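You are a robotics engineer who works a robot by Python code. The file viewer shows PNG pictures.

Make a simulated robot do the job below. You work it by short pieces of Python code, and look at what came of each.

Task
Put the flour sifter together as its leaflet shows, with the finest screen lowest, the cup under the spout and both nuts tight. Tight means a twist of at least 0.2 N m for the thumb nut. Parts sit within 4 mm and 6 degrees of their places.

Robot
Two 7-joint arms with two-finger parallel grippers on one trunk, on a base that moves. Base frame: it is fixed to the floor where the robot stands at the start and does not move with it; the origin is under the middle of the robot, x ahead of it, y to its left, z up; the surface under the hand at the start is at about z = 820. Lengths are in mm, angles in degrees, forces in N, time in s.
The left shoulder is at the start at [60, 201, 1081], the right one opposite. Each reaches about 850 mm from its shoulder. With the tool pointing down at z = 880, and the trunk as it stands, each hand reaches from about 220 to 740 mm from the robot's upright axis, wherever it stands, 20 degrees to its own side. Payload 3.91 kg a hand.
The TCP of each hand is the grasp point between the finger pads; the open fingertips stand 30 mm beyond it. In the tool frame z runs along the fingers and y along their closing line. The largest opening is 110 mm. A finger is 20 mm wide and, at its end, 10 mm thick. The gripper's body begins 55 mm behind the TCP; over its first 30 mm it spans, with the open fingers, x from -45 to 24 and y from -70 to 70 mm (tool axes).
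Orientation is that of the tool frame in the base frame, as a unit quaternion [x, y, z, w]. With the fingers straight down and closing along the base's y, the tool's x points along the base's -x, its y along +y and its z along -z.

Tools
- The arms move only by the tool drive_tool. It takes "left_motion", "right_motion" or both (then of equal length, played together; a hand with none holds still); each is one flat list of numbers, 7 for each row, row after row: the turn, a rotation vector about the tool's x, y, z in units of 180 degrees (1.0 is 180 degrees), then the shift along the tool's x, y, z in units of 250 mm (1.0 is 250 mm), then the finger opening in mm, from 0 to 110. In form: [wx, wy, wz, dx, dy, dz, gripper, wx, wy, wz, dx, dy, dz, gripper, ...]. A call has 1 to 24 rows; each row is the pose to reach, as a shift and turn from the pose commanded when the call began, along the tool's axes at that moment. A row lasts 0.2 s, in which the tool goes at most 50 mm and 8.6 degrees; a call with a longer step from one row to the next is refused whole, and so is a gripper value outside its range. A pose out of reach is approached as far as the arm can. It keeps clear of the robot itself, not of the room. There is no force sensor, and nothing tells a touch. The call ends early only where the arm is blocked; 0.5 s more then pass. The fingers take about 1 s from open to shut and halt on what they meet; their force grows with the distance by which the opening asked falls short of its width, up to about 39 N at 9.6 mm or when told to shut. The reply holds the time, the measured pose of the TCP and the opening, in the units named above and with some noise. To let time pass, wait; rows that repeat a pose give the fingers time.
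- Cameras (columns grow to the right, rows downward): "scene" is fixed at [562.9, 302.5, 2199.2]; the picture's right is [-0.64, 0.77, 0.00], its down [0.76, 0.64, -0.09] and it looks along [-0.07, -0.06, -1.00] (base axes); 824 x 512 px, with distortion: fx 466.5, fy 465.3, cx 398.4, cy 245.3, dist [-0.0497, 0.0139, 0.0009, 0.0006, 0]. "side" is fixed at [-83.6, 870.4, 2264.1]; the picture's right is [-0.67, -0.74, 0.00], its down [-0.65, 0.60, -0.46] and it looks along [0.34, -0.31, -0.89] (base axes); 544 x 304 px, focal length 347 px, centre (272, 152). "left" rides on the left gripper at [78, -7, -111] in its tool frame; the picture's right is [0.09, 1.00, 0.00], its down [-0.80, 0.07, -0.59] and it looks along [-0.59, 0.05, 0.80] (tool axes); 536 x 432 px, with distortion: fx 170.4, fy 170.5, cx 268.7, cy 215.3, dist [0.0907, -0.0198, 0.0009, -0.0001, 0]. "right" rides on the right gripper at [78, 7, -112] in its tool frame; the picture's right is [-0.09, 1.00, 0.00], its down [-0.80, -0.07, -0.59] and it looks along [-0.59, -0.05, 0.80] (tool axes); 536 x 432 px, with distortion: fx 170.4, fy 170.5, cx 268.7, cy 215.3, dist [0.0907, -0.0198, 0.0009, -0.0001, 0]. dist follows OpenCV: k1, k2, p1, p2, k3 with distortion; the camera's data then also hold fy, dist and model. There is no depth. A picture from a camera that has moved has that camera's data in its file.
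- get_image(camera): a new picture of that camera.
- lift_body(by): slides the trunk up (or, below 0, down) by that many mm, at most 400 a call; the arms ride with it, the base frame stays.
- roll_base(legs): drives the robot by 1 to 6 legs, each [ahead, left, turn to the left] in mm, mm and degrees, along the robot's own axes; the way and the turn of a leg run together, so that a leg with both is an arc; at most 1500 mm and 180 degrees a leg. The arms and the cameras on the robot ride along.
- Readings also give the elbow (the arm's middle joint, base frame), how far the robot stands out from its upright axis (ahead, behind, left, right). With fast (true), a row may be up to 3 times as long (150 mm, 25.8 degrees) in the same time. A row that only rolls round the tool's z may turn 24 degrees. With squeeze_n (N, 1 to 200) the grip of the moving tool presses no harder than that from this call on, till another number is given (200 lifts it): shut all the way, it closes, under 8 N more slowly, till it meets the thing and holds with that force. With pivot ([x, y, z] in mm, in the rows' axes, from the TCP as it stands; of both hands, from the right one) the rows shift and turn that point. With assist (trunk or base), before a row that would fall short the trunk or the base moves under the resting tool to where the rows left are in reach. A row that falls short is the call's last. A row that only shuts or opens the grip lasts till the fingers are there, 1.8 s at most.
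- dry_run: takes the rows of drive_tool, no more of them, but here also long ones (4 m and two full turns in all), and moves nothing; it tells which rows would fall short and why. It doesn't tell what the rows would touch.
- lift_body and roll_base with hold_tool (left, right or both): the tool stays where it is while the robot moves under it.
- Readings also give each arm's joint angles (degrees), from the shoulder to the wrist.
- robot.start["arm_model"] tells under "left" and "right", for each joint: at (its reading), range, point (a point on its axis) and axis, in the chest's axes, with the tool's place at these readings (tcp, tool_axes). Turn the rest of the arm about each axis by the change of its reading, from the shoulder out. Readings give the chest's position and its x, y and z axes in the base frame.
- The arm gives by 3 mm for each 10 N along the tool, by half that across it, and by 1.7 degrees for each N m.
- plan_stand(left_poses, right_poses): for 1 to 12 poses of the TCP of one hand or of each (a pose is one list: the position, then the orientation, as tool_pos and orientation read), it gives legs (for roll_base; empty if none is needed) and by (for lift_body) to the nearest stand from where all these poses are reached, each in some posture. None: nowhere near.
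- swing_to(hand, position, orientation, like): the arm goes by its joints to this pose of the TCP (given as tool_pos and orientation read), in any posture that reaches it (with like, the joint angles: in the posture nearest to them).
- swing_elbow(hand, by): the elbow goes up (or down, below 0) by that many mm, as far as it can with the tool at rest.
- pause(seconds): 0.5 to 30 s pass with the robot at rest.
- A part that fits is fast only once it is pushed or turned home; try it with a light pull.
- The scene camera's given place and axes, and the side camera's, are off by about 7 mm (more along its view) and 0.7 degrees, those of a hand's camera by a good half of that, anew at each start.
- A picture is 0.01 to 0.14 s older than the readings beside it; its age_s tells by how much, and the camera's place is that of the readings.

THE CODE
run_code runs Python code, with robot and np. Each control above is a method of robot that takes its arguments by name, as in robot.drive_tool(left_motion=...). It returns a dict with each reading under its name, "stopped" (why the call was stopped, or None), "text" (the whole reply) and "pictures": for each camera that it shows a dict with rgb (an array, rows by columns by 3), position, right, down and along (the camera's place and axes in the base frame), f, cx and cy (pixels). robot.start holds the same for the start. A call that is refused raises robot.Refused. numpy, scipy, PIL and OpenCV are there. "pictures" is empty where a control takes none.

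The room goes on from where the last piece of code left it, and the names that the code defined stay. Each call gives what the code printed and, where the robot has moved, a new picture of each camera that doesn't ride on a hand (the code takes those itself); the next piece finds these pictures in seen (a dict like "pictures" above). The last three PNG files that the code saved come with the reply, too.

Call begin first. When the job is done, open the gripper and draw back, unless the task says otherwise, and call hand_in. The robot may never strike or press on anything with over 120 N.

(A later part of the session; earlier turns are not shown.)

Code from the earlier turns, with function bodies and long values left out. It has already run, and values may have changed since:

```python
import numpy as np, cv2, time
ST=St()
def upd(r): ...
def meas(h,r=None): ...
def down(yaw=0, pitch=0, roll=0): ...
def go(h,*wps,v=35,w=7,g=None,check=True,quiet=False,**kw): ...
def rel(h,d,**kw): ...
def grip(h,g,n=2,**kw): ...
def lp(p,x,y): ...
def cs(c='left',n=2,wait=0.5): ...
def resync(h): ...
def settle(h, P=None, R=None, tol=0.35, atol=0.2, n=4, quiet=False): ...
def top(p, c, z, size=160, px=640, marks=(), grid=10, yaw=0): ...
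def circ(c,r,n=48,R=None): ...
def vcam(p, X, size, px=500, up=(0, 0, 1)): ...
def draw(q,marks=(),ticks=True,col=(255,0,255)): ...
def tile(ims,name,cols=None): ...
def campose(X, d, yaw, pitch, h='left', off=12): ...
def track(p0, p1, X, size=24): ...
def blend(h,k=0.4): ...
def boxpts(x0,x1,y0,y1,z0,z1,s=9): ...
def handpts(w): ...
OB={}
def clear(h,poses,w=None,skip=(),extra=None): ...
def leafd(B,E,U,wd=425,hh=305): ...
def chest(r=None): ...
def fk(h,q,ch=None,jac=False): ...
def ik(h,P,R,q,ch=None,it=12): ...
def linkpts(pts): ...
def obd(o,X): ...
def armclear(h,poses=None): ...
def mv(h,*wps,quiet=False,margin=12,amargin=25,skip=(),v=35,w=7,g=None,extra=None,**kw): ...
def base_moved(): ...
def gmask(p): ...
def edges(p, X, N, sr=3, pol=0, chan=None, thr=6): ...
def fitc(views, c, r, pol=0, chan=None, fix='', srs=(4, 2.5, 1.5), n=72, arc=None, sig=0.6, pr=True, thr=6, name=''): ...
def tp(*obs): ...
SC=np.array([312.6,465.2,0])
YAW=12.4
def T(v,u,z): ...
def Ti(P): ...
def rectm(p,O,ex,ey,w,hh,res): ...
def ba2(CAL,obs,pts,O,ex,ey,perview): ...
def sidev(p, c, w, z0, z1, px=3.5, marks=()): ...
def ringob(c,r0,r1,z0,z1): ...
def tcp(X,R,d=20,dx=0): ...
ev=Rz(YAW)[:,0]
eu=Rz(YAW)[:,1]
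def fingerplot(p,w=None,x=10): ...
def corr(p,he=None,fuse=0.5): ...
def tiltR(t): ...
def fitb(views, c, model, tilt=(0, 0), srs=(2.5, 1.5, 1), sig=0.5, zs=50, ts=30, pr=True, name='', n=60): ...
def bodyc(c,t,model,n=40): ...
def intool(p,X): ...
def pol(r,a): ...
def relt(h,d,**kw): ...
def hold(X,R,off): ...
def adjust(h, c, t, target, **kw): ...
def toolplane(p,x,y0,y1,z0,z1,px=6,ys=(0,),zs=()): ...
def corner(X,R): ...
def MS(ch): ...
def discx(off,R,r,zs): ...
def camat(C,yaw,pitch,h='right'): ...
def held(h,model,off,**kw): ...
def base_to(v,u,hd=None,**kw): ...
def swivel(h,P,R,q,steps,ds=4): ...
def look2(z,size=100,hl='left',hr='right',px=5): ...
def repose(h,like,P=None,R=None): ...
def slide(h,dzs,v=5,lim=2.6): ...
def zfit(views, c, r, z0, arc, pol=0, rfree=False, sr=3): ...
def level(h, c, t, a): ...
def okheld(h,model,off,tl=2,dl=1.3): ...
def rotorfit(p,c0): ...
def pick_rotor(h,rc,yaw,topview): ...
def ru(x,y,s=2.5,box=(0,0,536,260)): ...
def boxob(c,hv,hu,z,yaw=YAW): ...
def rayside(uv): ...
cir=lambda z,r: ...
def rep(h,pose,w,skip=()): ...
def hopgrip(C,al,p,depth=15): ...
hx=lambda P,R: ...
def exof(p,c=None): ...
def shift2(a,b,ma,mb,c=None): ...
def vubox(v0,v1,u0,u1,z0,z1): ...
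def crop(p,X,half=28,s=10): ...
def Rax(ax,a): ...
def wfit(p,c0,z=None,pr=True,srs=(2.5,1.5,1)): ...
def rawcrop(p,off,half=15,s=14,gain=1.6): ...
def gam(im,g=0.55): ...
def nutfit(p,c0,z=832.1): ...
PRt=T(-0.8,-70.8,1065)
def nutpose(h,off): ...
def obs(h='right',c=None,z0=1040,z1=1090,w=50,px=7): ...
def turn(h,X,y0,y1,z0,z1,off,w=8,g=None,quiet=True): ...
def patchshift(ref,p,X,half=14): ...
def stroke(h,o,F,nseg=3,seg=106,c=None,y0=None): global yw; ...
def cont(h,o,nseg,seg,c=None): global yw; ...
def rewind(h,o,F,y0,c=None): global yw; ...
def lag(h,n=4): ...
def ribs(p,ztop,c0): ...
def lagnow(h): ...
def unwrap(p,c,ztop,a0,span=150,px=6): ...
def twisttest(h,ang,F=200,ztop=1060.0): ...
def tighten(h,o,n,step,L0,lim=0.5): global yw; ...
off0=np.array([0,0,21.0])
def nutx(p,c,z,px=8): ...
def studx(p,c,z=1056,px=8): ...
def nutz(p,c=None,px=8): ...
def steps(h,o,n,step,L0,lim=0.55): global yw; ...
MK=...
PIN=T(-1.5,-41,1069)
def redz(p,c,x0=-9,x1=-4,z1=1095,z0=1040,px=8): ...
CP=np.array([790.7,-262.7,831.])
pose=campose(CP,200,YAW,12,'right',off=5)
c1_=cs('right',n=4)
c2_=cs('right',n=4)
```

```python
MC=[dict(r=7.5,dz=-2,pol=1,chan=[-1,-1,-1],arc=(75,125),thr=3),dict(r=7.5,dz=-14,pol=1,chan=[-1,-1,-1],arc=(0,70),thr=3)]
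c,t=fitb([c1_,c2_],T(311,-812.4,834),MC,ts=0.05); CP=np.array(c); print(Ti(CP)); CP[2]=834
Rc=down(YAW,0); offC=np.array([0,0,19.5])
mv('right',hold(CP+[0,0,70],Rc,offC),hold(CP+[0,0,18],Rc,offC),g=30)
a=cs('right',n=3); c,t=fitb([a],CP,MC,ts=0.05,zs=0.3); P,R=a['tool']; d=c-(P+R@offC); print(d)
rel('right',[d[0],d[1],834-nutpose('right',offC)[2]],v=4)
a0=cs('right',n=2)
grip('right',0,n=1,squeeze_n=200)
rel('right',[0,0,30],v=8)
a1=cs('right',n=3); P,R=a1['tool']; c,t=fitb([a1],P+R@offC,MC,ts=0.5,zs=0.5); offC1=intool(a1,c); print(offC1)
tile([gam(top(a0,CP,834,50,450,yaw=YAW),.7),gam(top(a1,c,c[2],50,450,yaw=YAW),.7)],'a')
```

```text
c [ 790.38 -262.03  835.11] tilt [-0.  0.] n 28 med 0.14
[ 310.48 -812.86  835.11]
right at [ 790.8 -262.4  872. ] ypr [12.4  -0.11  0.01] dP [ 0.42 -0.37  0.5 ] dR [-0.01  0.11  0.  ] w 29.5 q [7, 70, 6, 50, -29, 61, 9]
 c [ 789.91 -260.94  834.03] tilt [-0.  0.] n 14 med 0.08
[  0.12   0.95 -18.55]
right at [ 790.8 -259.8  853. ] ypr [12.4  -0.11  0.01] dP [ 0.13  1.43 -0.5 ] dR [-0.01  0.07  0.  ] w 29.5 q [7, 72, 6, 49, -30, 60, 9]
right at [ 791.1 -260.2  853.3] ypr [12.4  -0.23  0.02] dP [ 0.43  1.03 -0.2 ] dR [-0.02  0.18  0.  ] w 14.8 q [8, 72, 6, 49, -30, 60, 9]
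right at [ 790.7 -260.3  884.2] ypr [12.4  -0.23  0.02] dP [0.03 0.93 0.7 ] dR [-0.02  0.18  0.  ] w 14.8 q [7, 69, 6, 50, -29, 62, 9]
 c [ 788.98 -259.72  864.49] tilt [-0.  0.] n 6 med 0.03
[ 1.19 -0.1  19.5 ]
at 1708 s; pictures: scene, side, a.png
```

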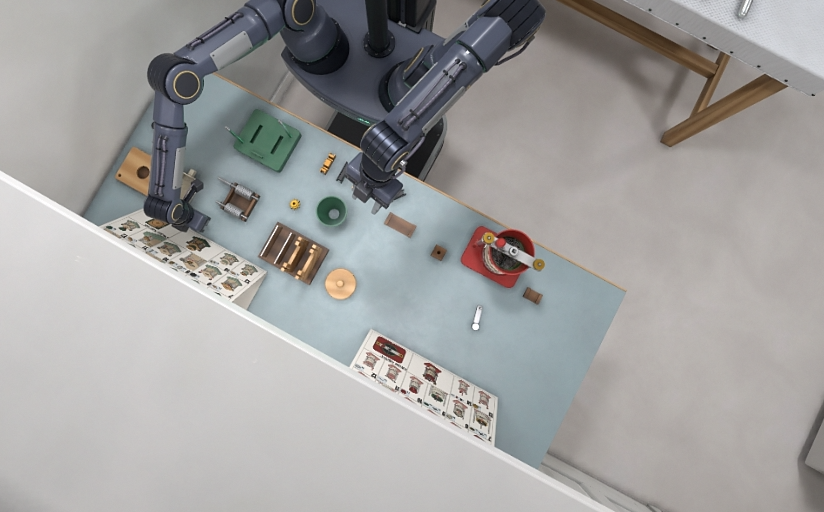

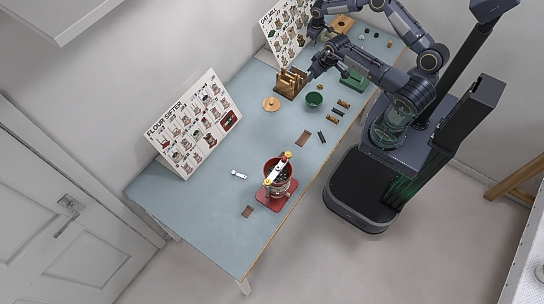

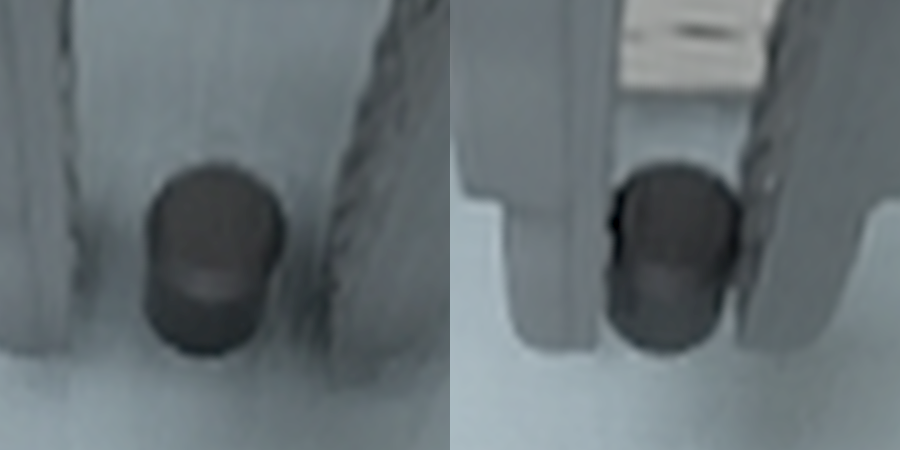

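```python
offC1=np.array([0.8,0,19.5])
mv('right',hold(T(290,-812,1050),Rc,offC1),hold(T(110,-740,1180),Rc,offC1))
base_to(-450,-580)
base_to(-455,130)
STD=T(-0.8,-0.8,1072.5)
mv('right',hold(T(-0.8,-0.8,1160),Rc,offC1))
mv('left',(T(0,330,1150),down(YAW-70,45)),g=110)
mv('left',camat(T(75,275,1074),YAW-103,62,'left'))
mv('right',hold(STD+[0,0,14+20],Rc,offC1),v=15,margin=4)
a=cs('right',n=3); b=cs('left',n=3,wait=0)
tile([gam(sidev(a,STD,60,1050,1110,9),.75),sidev(b,STD,60,1050,1110,9)],'a')
```

```text
right at [ 579.1 -233.  1198. ] ypr [12.4  -0.11  0.01] dP [-0.62  0.74 -1.5 ] dR [-0.01  0.11  0.  ] w 14.8 q [-8, 18, 14, 87, -23, 83, 26]
legs [[-113.7, -1.7, 0.0]] None
base v,u [-446.46 -578.12] hd 12.2
left P [ 347.6  102.8 1208.1] ypr [ 2.12 19.92 -0.14] w 43.9 q [-5.8, -3.4, 6.8, 107.6, -21.7, 61.0, 7.2]
right P [ 468.1 -260.5 1198.3] ypr [12.4  -0.11  0.01] w 14.8 q [-8.5, 18.4, 13.5, 87.3, -23.0, 83.2, 25.9]
elbows [-408.92 -261.18 1452.1 ] [-285.31 -877.61 1443.  ]
legs [[-11.0, 708.1, 0.0]] None
base v,u [-454.76  118.52] hd 12.1
left P [ 194.1  783.7 1207.8] ypr [ 2.02 19.92 -0.24] w 43.9 q [-5.8, -3.4, 6.8, 107.6, -21.7, 61.0, 7.2]
right P [ 310.1  421.  1198.8] ypr [12.17 -0.11  0.01] w 14.8 q [-8.5, 18.4, 13.5, 87.3, -23.0, 83.2, 25.9]
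elbows [-413.74  439.19 1448.3 ] [-292.24 -177.08 1443.8 ]
right at [ 312.3  463.9 1179. ] ypr [12.17 -0.11  0.01] dP [-0.47 -0.52 -0.5 ] dR [-0.01  0.11 -0.23] w 14.8 q [-12, 24, 14, 86, -24, 81, 31]
left at [ 241.4  786.1 1150.2] ypr [-57.36  45.15  -0.24] dP [-0.34 -1.4   0.2 ] dR [-0.22  0.06  0.07] w 110.1 q [8, 12, -6, 103, 31, 60, -101]
left at [ 332.6  615.6 1087.7] ypr [-90.91  61.83   0.26] dP [ 0.21  0.4  -3.06] dR [ 0.17 -0.13 -0.08] w 110.1 q [2, 45, 7, 83, 39, 69, -118]
right at [ 311.8  465.  1125.4] ypr [12.17 -0.11  0.01] dP [-0.97  0.58 -0.6 ] dR [-0.01  0.11 -0.23] w 14.8 q [-11, 26, 13, 93, -25, 72, 33]
at 1729 s; pictures: scene, side, a.png
```

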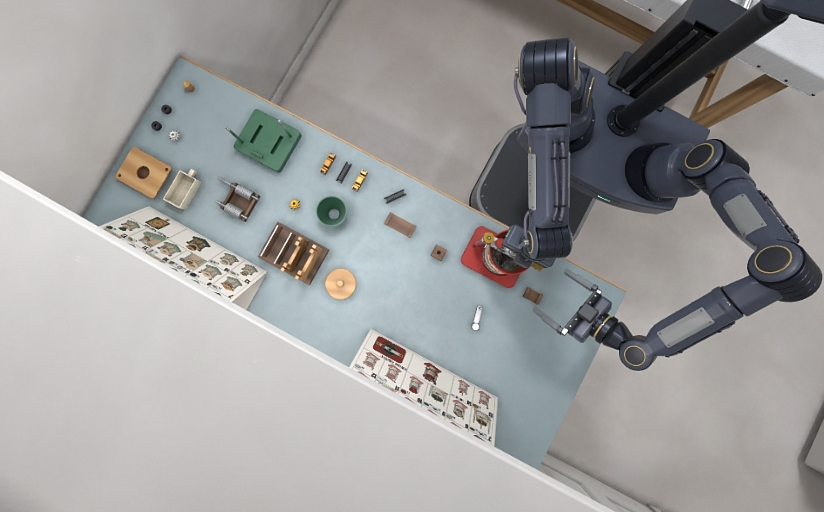

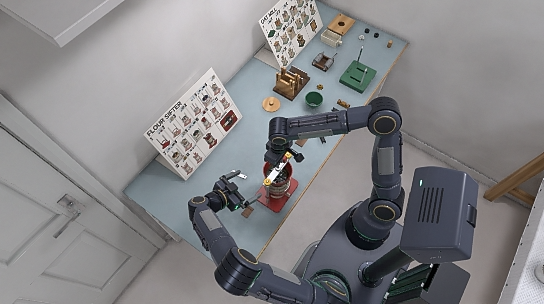

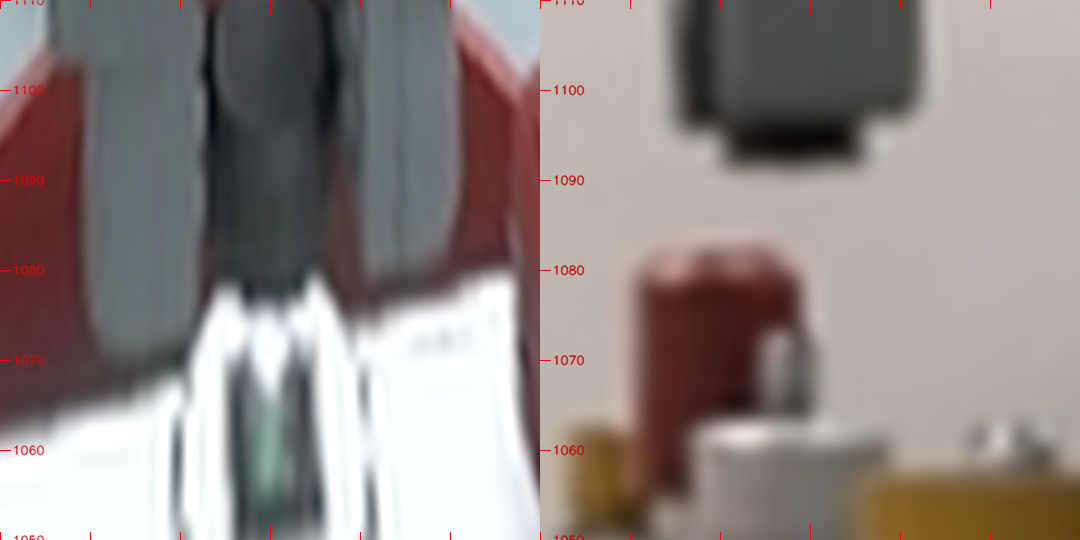

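```python
d=shift2(a,b,-0.05,-0.45,STD)
rel('right',d+[0,0,-16],v=3)
a=cs('right',n=3); b=cs('left',n=4,wait=0)
tile([gam(top(a,STD,1062,45,540,yaw=YAW),.9),sidev(b,STD,45,1050,1095,12)],'a')
P,R=a['tool']; print(Ti(P+R@offC1),Ti(a['position']))
```

```text
shift v,u 0.46018812487916716 -0.024085399064338178
right at [ 312.7  464.  1110.2] ypr [12.17 -0.11  0.01] dP [-0.14 -0.73  0.44] dR [-0.01  0.07 -0.14] w 14.8 q [-10, 27, 12, 94, -26, 69, 33]
[  -0.28   -0.41 1090.95] [ -80.42   12.07 1220.42]
at 1731 s; pictures: scene, side, a.png
```

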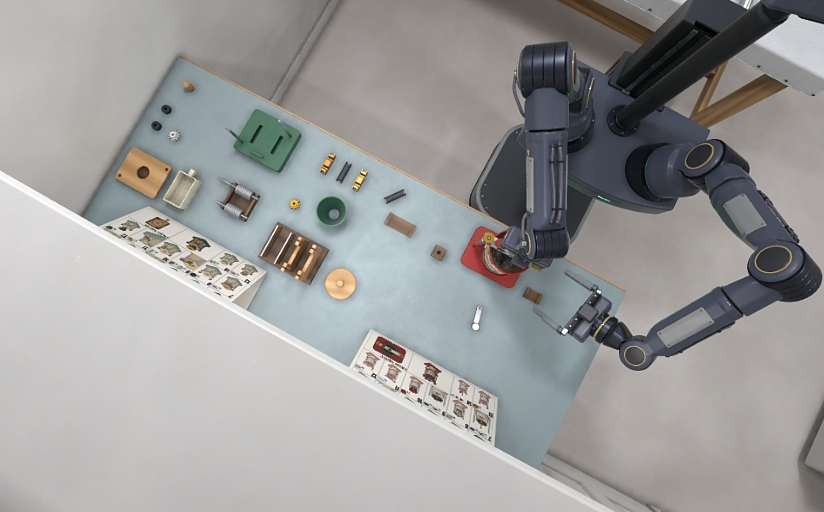

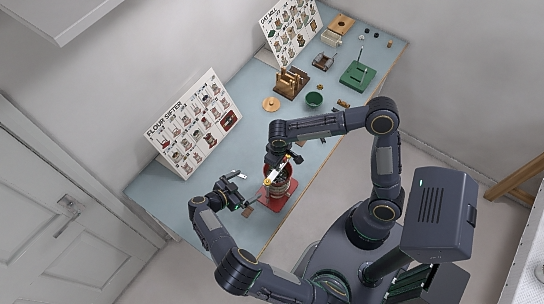

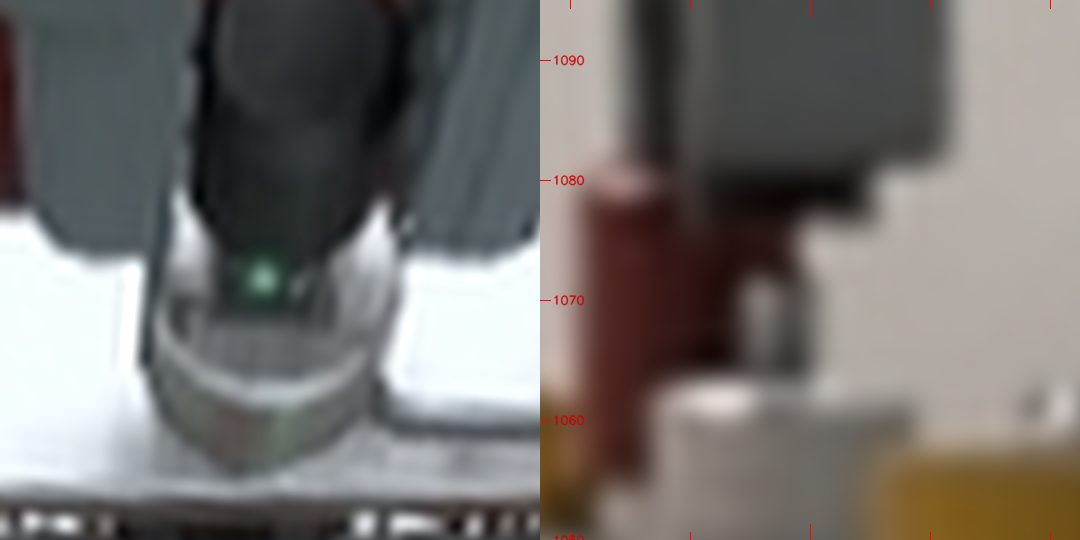

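```python
rel('right',-0.3*eu+[0,0,-2.5],v=1.5,quiet=True)
z0=ST.cmd['right'][0][2]; ims=[]
for dz in (-2,-2,-2,-2,-2,-1.5):
    rel('right',[0,0,dz],v=1.2,quiet=True); b=cs('left'); e=meas('right')[0][2]-ST.cmd['right'][0][2]
    print(round(ST.cmd['right'][0][2]-z0,1),'z',meas('right')[0][2],'give',round(e,1)); ims.append(sidev(b,STD,36,1055,1091,8))
    if e>2.2: break
tile(ims,'a',3)
```

```text
-2.0 z 1105.8 give 0.5
-4.0 z 1105.0 give 1.7
-6.0 z 1102.1 give 0.8
-8.0 z 1100.2 give 0.9
-10.0 z 1097.6 give 0.3
-11.5 z 1097.1 give 1.3
at 1739 s; pictures: scene, side, a.png
```

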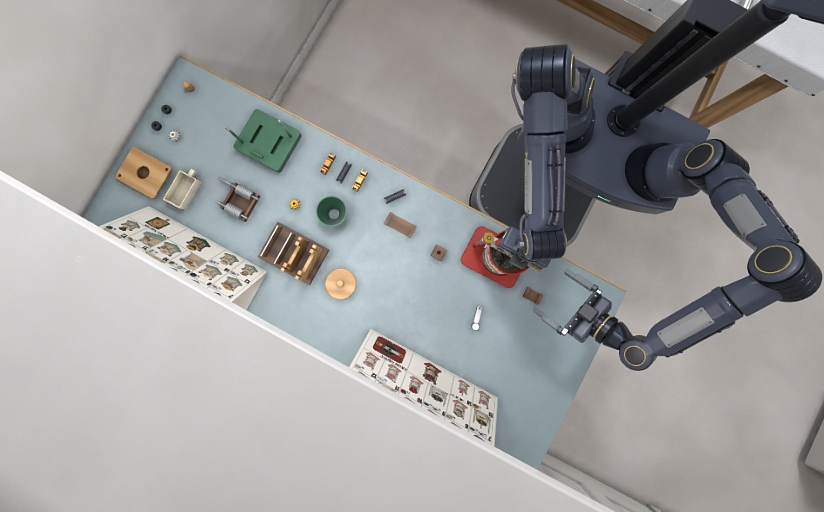

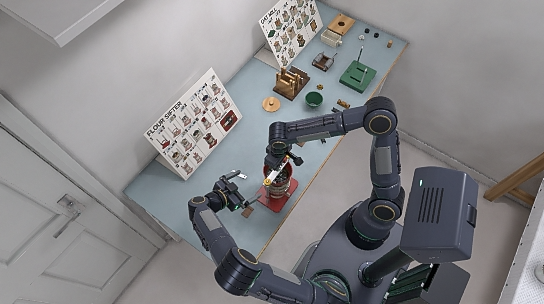

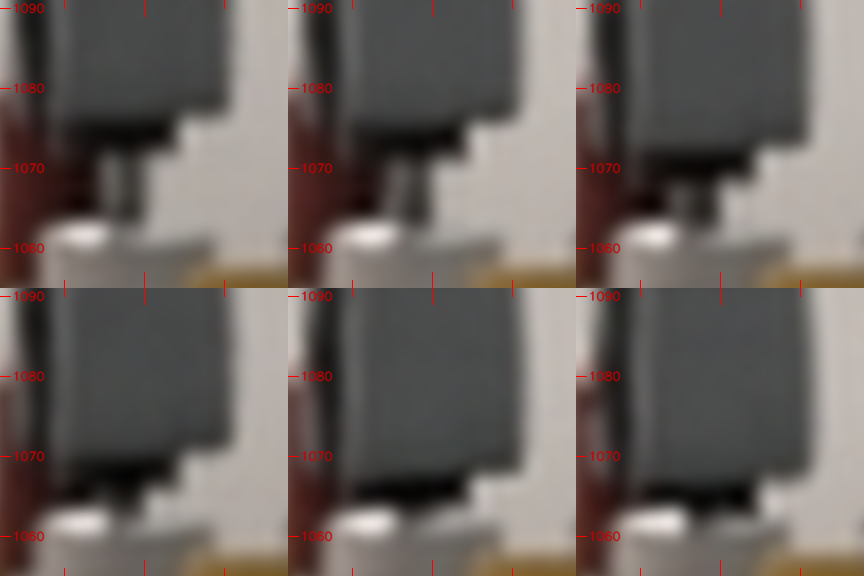

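```python
ims=[]
for dz in (-1.5,-1.5,-1.5,-1.5):
    rel('right',[0,0,dz],v=1.0,quiet=True); b=cs('left',n=3); e=meas('right')[0][2]-ST.cmd['right'][0][2]
    print(round(ST.cmd['right'][0][2]-z0,1),'z',meas('right')[0][2],'give',round(e,1)); ims.append(sidev(b,STD,36,1050,1086,9))
tile(ims,'a',4)
```

```text
-13.0 z 1097.1 give 2.8
-14.5 z 1097.1 give 4.3
-16.0 z 1097.1 give 5.8
-17.5 z 1097.0 give 7.2
at 1743 s; pictures: scene, side, a.png
```

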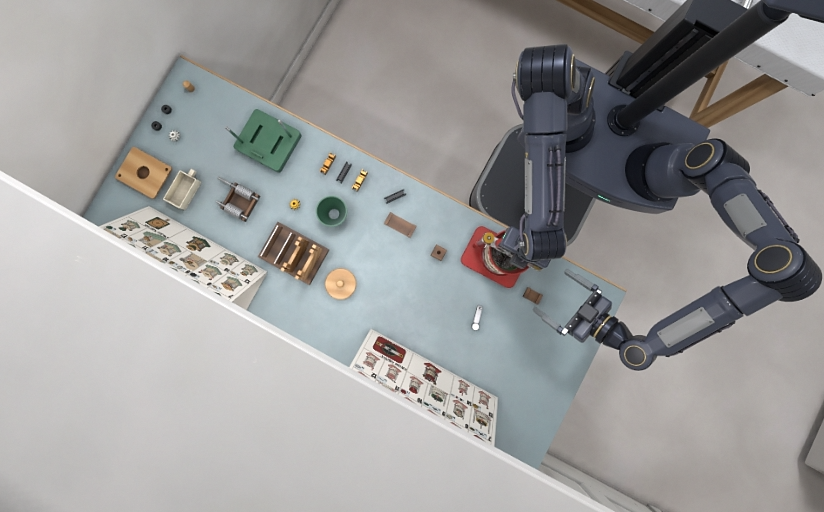

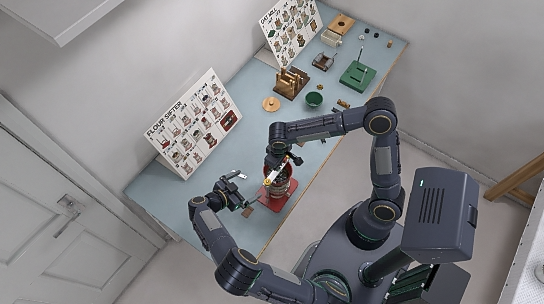

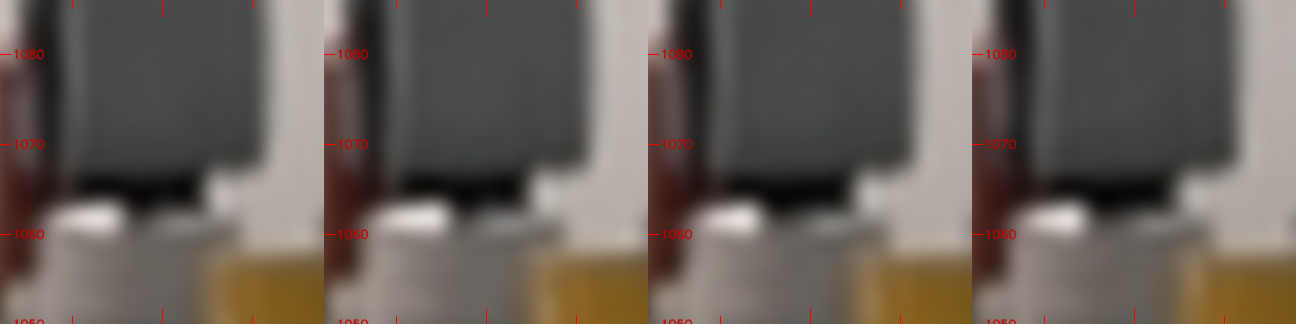

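```python
rel('right',[0,0,6.7],v=2,quiet=True); b0=cs('left',n=4); a0=cs('right',n=3,wait=0); print('z',meas('right')[0][2],'give',meas('right')[0][2]-ST.cmd['right'][0][2])
ims=[sidev(b0,STD,50,1035,1085,8)]
for dz in (1.3,1.3):
    rel('right',[0,0,dz],v=1.0,quiet=True); b=cs('left',n=4); e=meas('right')[0][2]-ST.cmd['right'][0][2]
    print('z',meas('right')[0][2],'give',round(e,1)); ims.append(sidev(b,STD,50,1035,1085,8))
a1=cs('right',n=3,wait=0)
tile(ims,'a',3)
```

```text
z 1097.7 give 1.240000000000009
z 1097.7 give -0.1
z 1099.1 give 0.0
at 1747 s; pictures: scene, side, a.png
```

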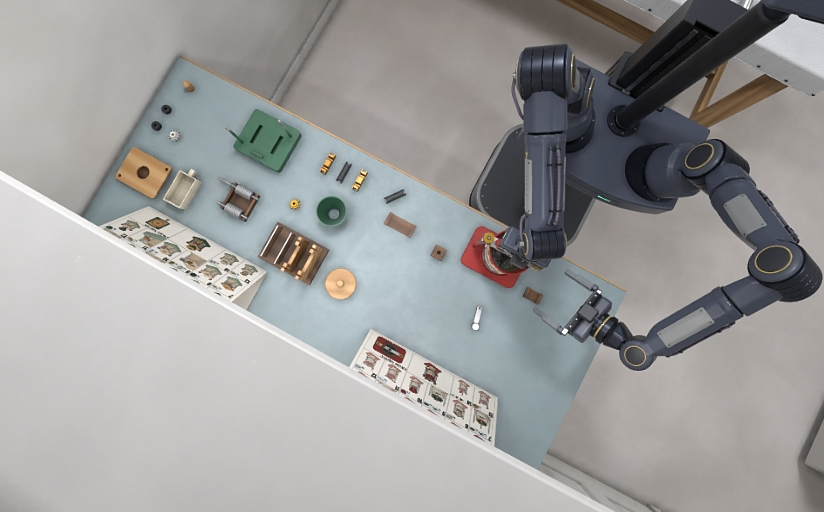

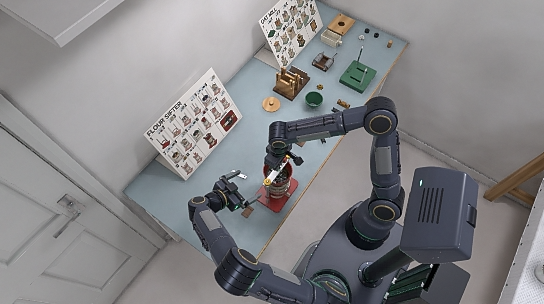

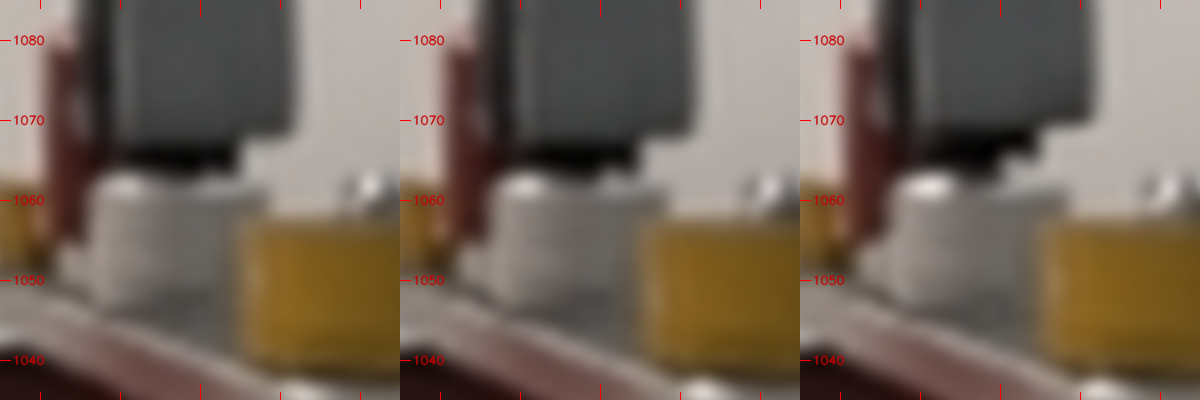

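```python
rel('right',[0,0,3.5],v=1.0,quiet=True); b=cs('left',n=6); e=meas('right')[0][2]-ST.cmd['right'][0][2]
print('z',meas('right')[0][2],'give',round(e,1))
a=cs('right',n=4,wait=0)
tile([sidev(b,STD,40,1045,1085,14),gam(top(a,STD,1062,40,560,yaw=YAW),.8)],'a')
```

```text
z 1102.7 give 0.1
at 1749 s; pictures: scene, side, a.png
```

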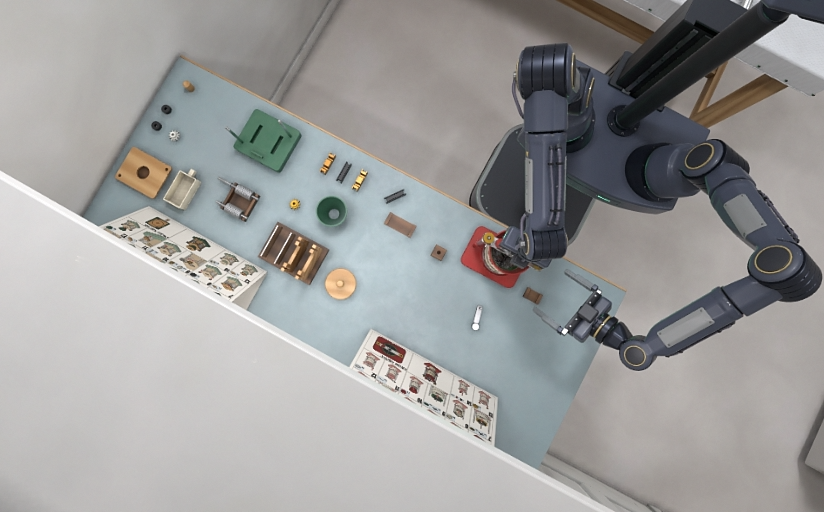

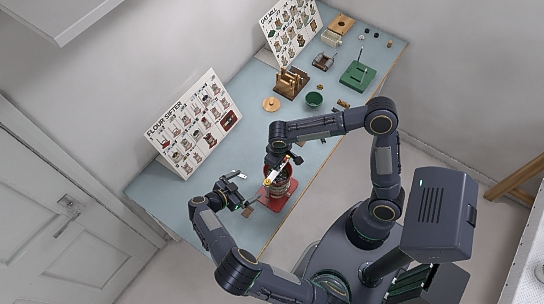

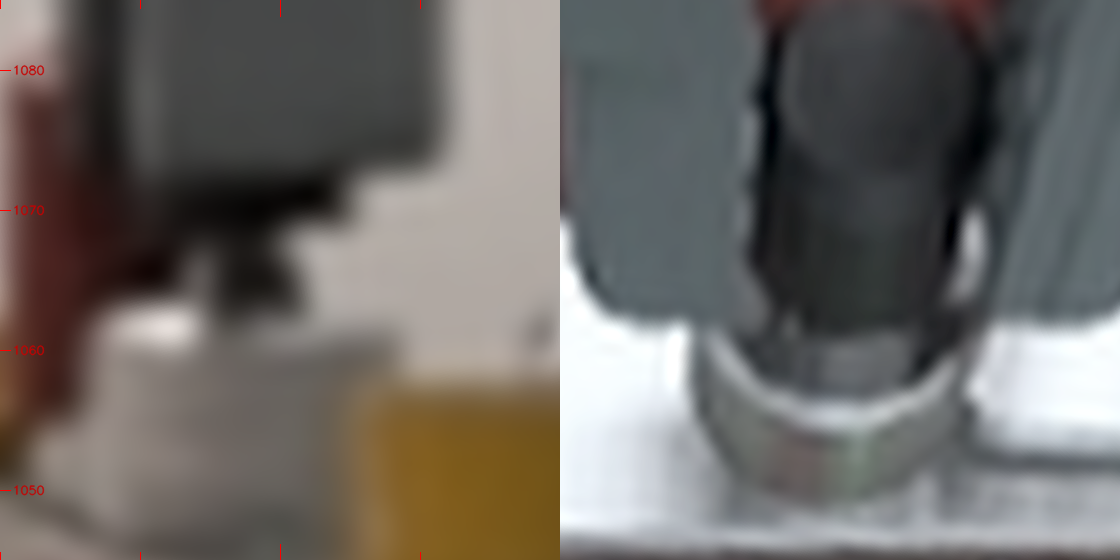

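```python
for dz in (-2.5,-2.5,-2,-1.5):
    rel('right',[0,0,dz],v=1.2,quiet=True); upd(robot.pause(seconds=0.5)); print('z',meas('right')[0][2],'give',round(meas('right')[0][2]-ST.cmd['right'][0][2],1))
rel('right',[0,0,2.0],v=1.5,quiet=True)
grip('right',23)
rel('right',[0,0,45],v=10)
b=cs('left',n=5); a=cs('right',n=4,wait=0)
tile([sidev(b,STD,75,1020,1095,8),top(a,STD,1060,150,600,yaw=YAW)],'a')
```

```text
z 1101.1 give 1.0
z 1097.5 give -0.1
z 1097.4 give 1.8
z 1097.4 give 3.3
right at [ 313.6  464.4 1096.2] ypr [12.4   0.01  0.11] dP [ 0.7  -0.03  0.14] dR [ 0.12 -0.03  0.09] w 22.8 q [-10, 28, 12, 96, -26, 67, 33]
right at [ 313.2  466.5 1141.2] ypr [12.52  0.01  0.11] dP [0.3  2.07 0.14] dR [ 0.12 -0.03  0.21] w 22.8 q [-12, 25, 12, 91, -25, 74, 32]
at 1757 s; pictures: scene, side, a.png
```

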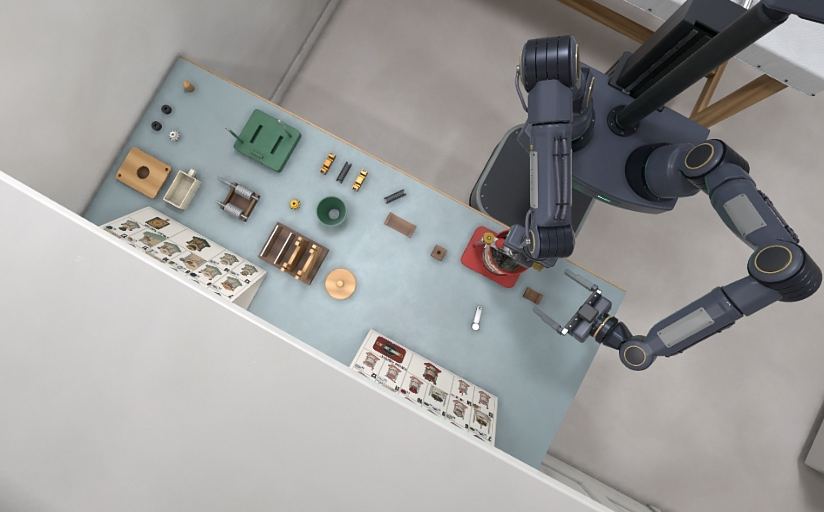

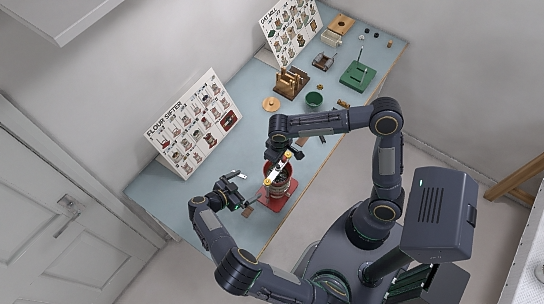

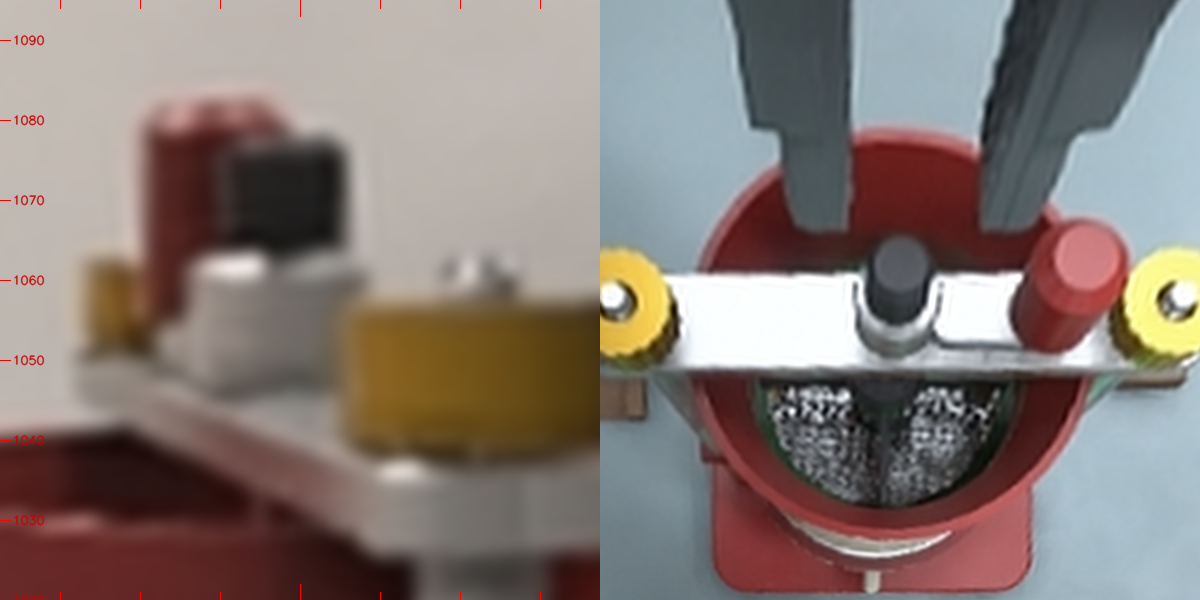

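```python
mv('left',camat(T(140,230,1065),YAW-118,63,'left'),camat(T(190,170,1056),YAW-132,64,'left'))
KT=T(-1.3,-40.8,1083.5)
Rq2=down(YAW,10); offQ2=np.array([1.5,0,17.0])
mv('right',hold(KT+[0,0,35],Rq2,offQ2),g=32,margin=3,v=15)
go('right',hold(KT+[0,0,18],Rq2,offQ2),v=5)
a=cs('right',n=3); c,t=fitb([a],KT,MK[:1]+MK[2:],ts=0.05,zs=0.3); P,R=a['tool']; d=c-(P+R@offQ2); print(Ti(c),d)
b=cs('left',n=3,wait=0)
tile([sidev(a,KT,60,1050,1110,8),sidev(b,KT,60,1050,1110,8)],'a')
```

```text
left at [ 399.9  553.2 1079.1] ypr [-119.03   63.83   -0.65] dP [-1.68  1.1   1.65] dR [ 0.29  0.17 -0.02] w 110.1 q [-9, 78, 10, 27, 29, 107, -109]
right at [ 321.9  423.8 1136.2] ypr [12.57  9.92 -0.05] dP [ 3.25 -0.96  0.7 ] dR [-0.07  0.06  0.16] w 31.6 q [-8, 17, 11, 101, -29, 62, 30]
right at [ 319.1  425.4 1118.7] ypr [12.46  9.92 -0.04] dP [0.45 0.64 0.2 ] dR [-0.06  0.06  0.05] w 31.6 q [-8, 18, 10, 103, -30, 59, 31]
 c [ 320.63  425.31 1083.51] tilt [0. 0.] n 11 med 0.17
[  -0.72  -40.69 1083.51] [  0.53  -0.19 -18.05]
at 1763 s; pictures: scene, side, a.png
```

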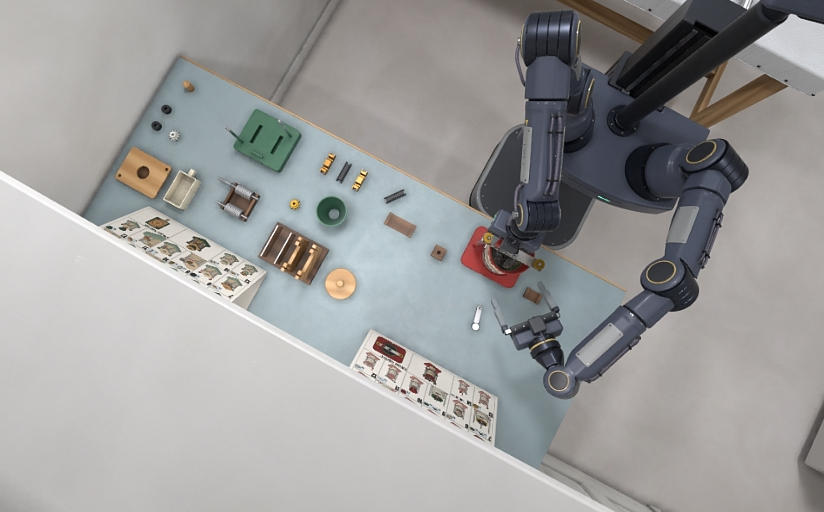

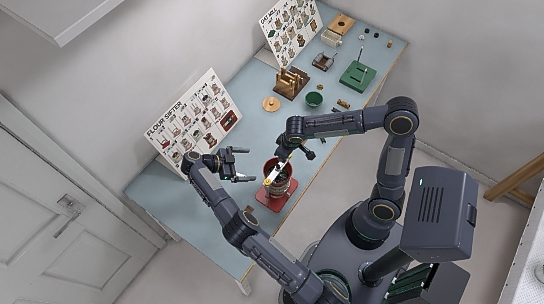

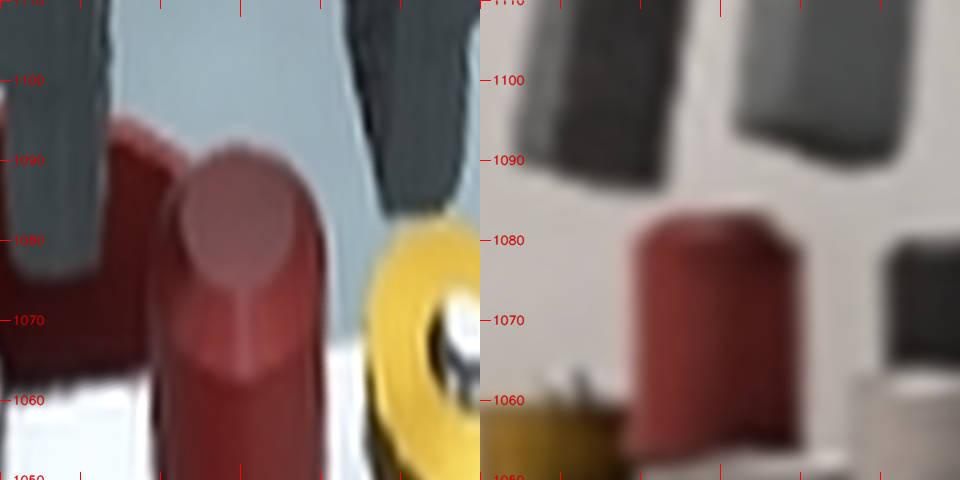

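```python
rel('right',[d[0]*.6,d[1]*.6,-17.5],v=4)
grip('right',0,n=1,squeeze_n=25)
b0=cs('left',n=5); z0=meas('right')[0][2]; ims=[sidev(b0,T(-1.5,-22,0),80,1035,1090,7)]
for dz in (2,1.5):
    rel('right',[0,0,dz],v=1,quiet=True); b=cs('left',n=5); print('rise',round(meas('right')[0][2]-z0,1),'give',round(meas('right')[0][2]-ST.cmd['right'][0][2],1)); ims.append(sidev(b,T(-1.5,-22,0),80,1035,1090,7))
tile(ims,'a',3)
```

```text
right at [ 320.1  424.1 1100.9] ypr [12.57  9.92 -0.05] dP [ 1.13 -0.54 -0.1 ] dR [-0.07  0.06  0.16] w 31.6 q [-8, 20, 10, 105, -31, 56, 32]
right at [ 318.7  425.3 1101.3] ypr [12.43 10.08  0.29] dP [-0.27  0.66  0.3 ] dR [ 0.29 -0.01  0.08] w 20.6 q [-8, 19, 10, 105, -31, 55, 32]
rise 0.9 give -0.9
rise 2.2 give -1.1
at 1769 s; pictures: scene, side, a.png
```

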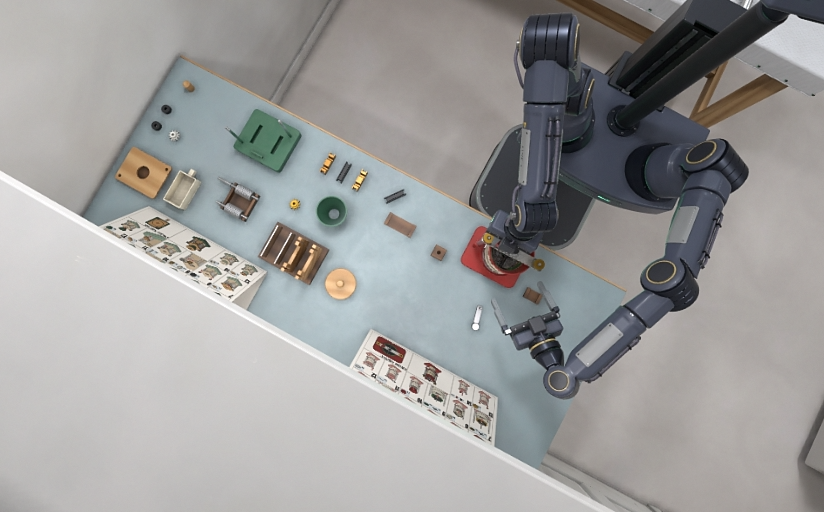

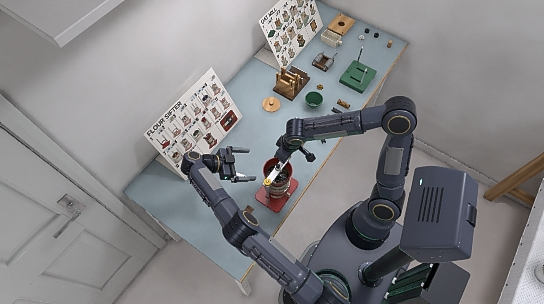

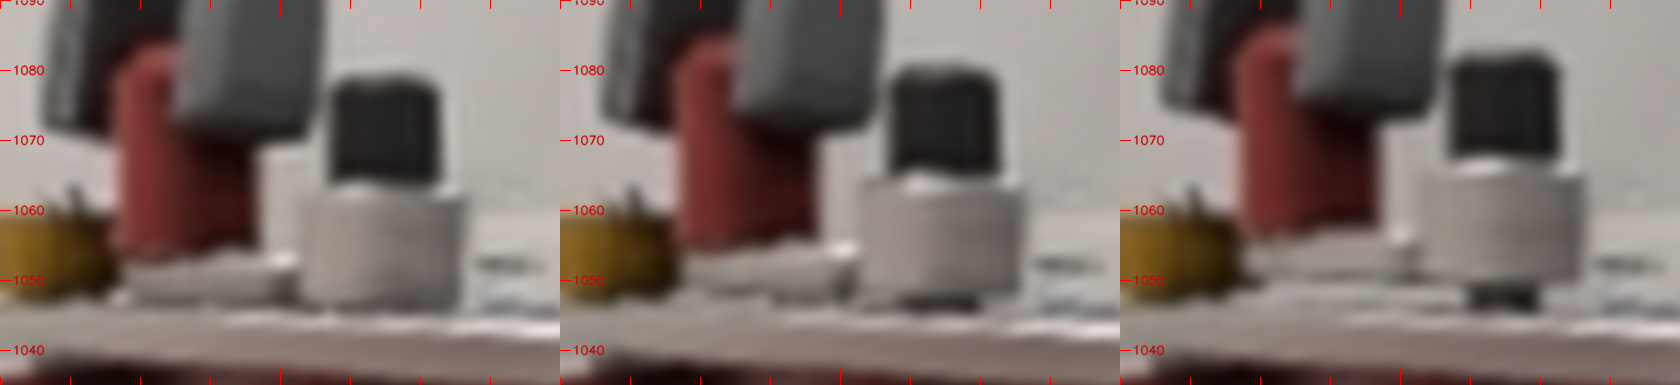

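```python
rel('right',[0,0,-3.5],v=1.2,quiet=True); rel('right',[0,0,-1.2],v=1,quiet=True)
b1=cs('left',n=4); print('give',meas('right')[0][2]-ST.cmd['right'][0][2])
rel('right',[0,0,1.0],v=1,quiet=True)
grip('right',31,squeeze_n=200)
rel('right',[0,0,45],v=10)
b=cs('left',n=5)
tile([sidev(p,T(-1.5,-22,0),80,1035,1090,7) for p in (b0,b1,b)],'a',3)
```

```text
give 0.9977959322920924
right at [ 318.8  425.3 1101.1] ypr [12.43 10.08  0.29] dP [-0.17  0.66  0.3 ] dR [ 0.29 -0.01  0.08] w 30.9 q [-8, 19, 10, 105, -31, 55, 32]
right at [ 318.   424.3 1146.9] ypr [12.43 10.08  0.29] dP [-0.97 -0.34  1.1 ] dR [ 0.29 -0.01  0.08] w 30.9 q [-9, 16, 11, 100, -28, 63, 30]
at 1774 s; pictures: scene, side, a.png
```

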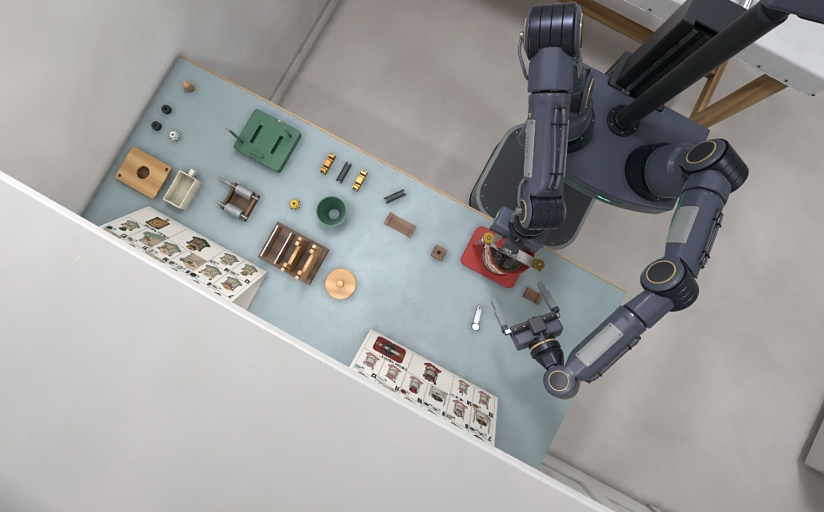

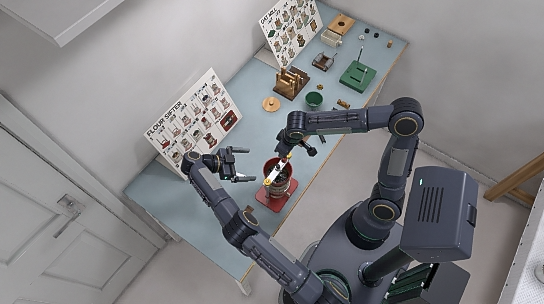

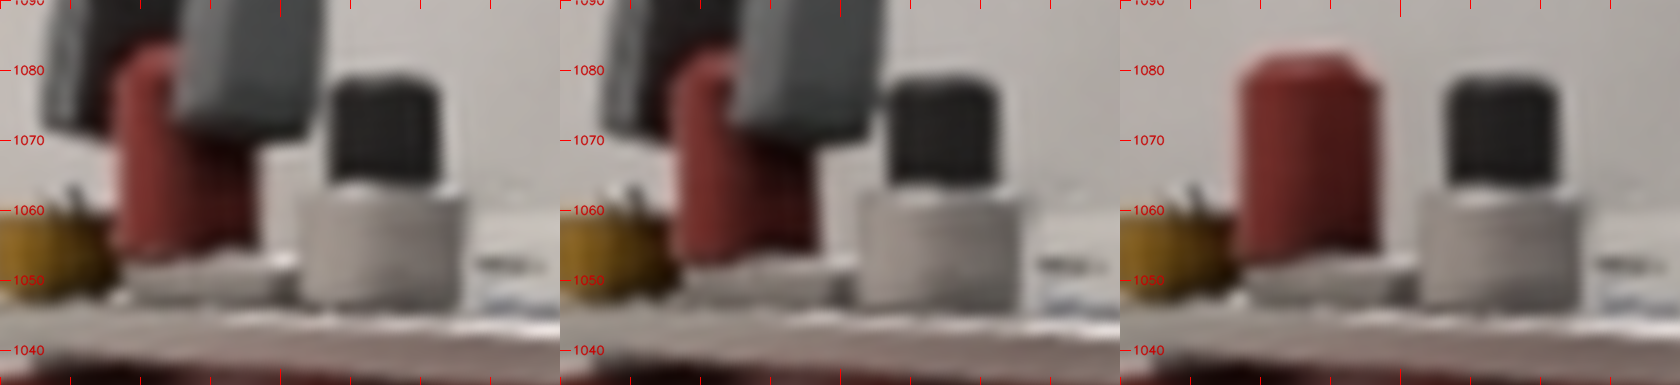

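```python
mv('left',camat(T(140,250,1080),YAW-118,62,'left'),camat(T(70,320,1080),YAW-100,58,'left'))
yw=YAW+100; XN=np.array([PRt[0],PRt[1],1061.3]); OB['knob']=(PIN[0],PIN[1],11,1085); OB['rod']=(SC[0],SC[1],8,1079)
mv('right',hold(XN+[0,0,75],down(YAW+50,0),off0),hold(XN+[0,0,60],down(yw,0),off0),g=38,margin=5)
mv('right',hold(XN+[0,0,20],down(yw,0),off0),margin=3,v=8,skip=('postR','nutR'))
a=cs('right',n=3); c=nutfit(a,XN,z=1060); P,R=a['tool']; d=(c-P)*[1,1,0]; print(Ti(c),d)
XN[:2]=(ST.cmd['right'][0]+d)[:2]
go('right',hold(XN+[0,0,10],down(yw,0),off0),hold(XN,down(yw,0),off0),v=4)
a=cs('right',n=3); c=nutfit(a,XN,z=1060); print(intool(a,c))
tile([a['rgb'],gam(top(a,c,1060,90,432,yaw=yw),.8)],'a')
```

```text
left at [ 324.8  657.7 1087.2] ypr [-87.63  57.99   0.08] dP [-0.12 -0.01 -0.13] dR [ 0.01 -0.04  0.03] w 110.1 q [5, 41, 5, 85, 36, 69, -117]
right at [ 326.3  395.8 1143.1] ypr [112.27  -0.06   0.1 ] dP [-0.72 -0.08  0.8 ] dR [-0.1   0.06 -0.13] w 37.9 q [8, 22, 26, 93, -29, 76, -74]
right at [ 326.7  395.6 1102.6] ypr [112.27   0.03   0.16] dP [-0.32 -0.28  0.3 ] dR [-0.03  0.16 -0.13] w 37.9 q [9, 24, 25, 97, -31, 70, -72]
[  -1.51  -71.52 1060.  ] [ 0.09  0.37 -0.  ]
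right at [ 327.1  396.6 1082. ] ypr [112.59   0.19  -0.29] dP [ 0.12  0.46 -0.3 ] dR [ 0.29 -0.19  0.19] w 37.9 q [9, 25, 24, 99, -33, 66, -72]
[ 1.    0.02 22.05]
at 1786 s; pictures: scene, side, a.png
```

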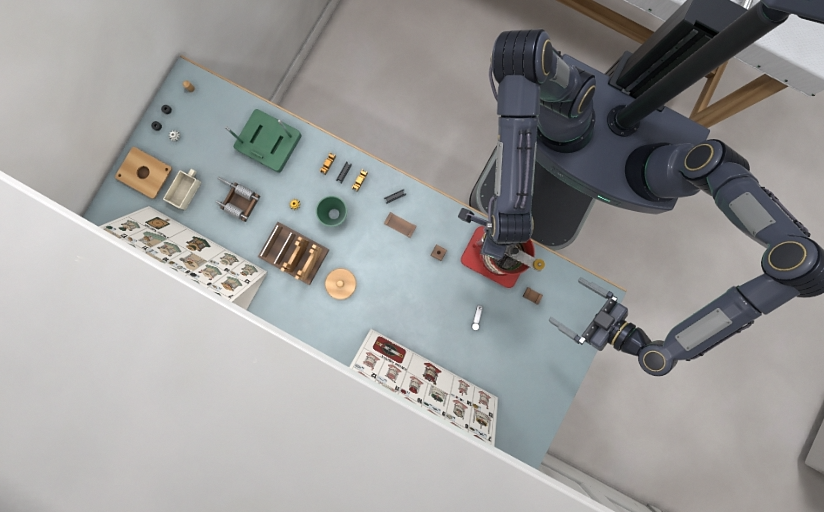

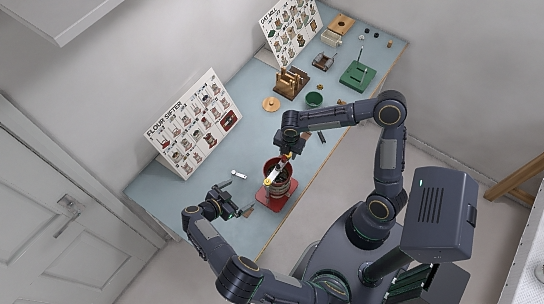

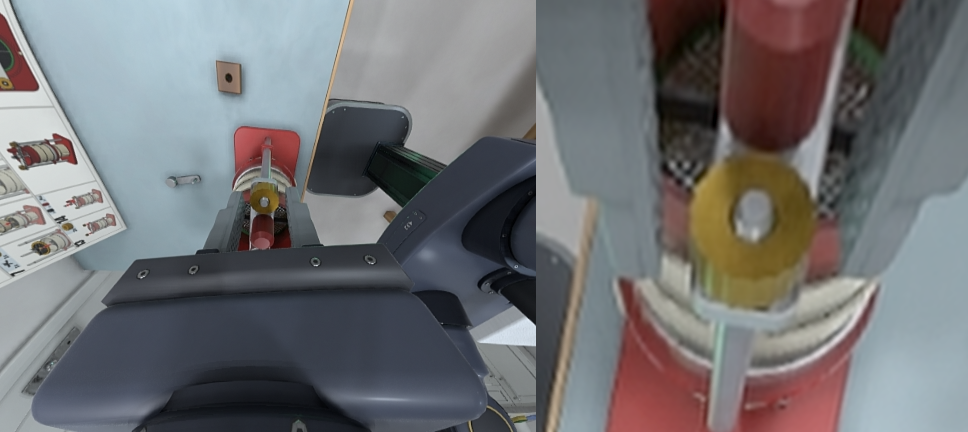

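```python
go('right',hold(XN,down(yw+3,0),off0),quiet=True); go('right',hold(XN,down(yw,0),off0),quiet=True); print('free lag',lagnow('right'))
A,B=twisttest('right',14.2)
cA=nutfit(A,XN,z=1060); cB=nutfit(B,XN,z=1060)
tile([unwrap(A,cA,1060,yw+180),unwrap(B,cB,1060,yw+180)],'a',1)
```

```text
free lag 0.18808679825210284
right at [ 326.5  395.5 1082. ] ypr [112.59  -0.03  -0.16] dP [-0.48 -0.64 -0.3 ] dR [ 0.03 -0.16  0.19] w 25.9 q [9, 26, 24, 99, -33, 66, -71]
right at [ 326.7  394.4 1082.3] ypr [98.44  0.07 -0.09] dP [-0.28 -1.74  0.  ] dR [ 0.09 -0.08  0.24] w 40.4 q [7, 25, 21, 99, -31, 66, -59]
lags [0.37 0.64 0.43 0.72]
at 1794 s; pictures: scene, side, a.png
```

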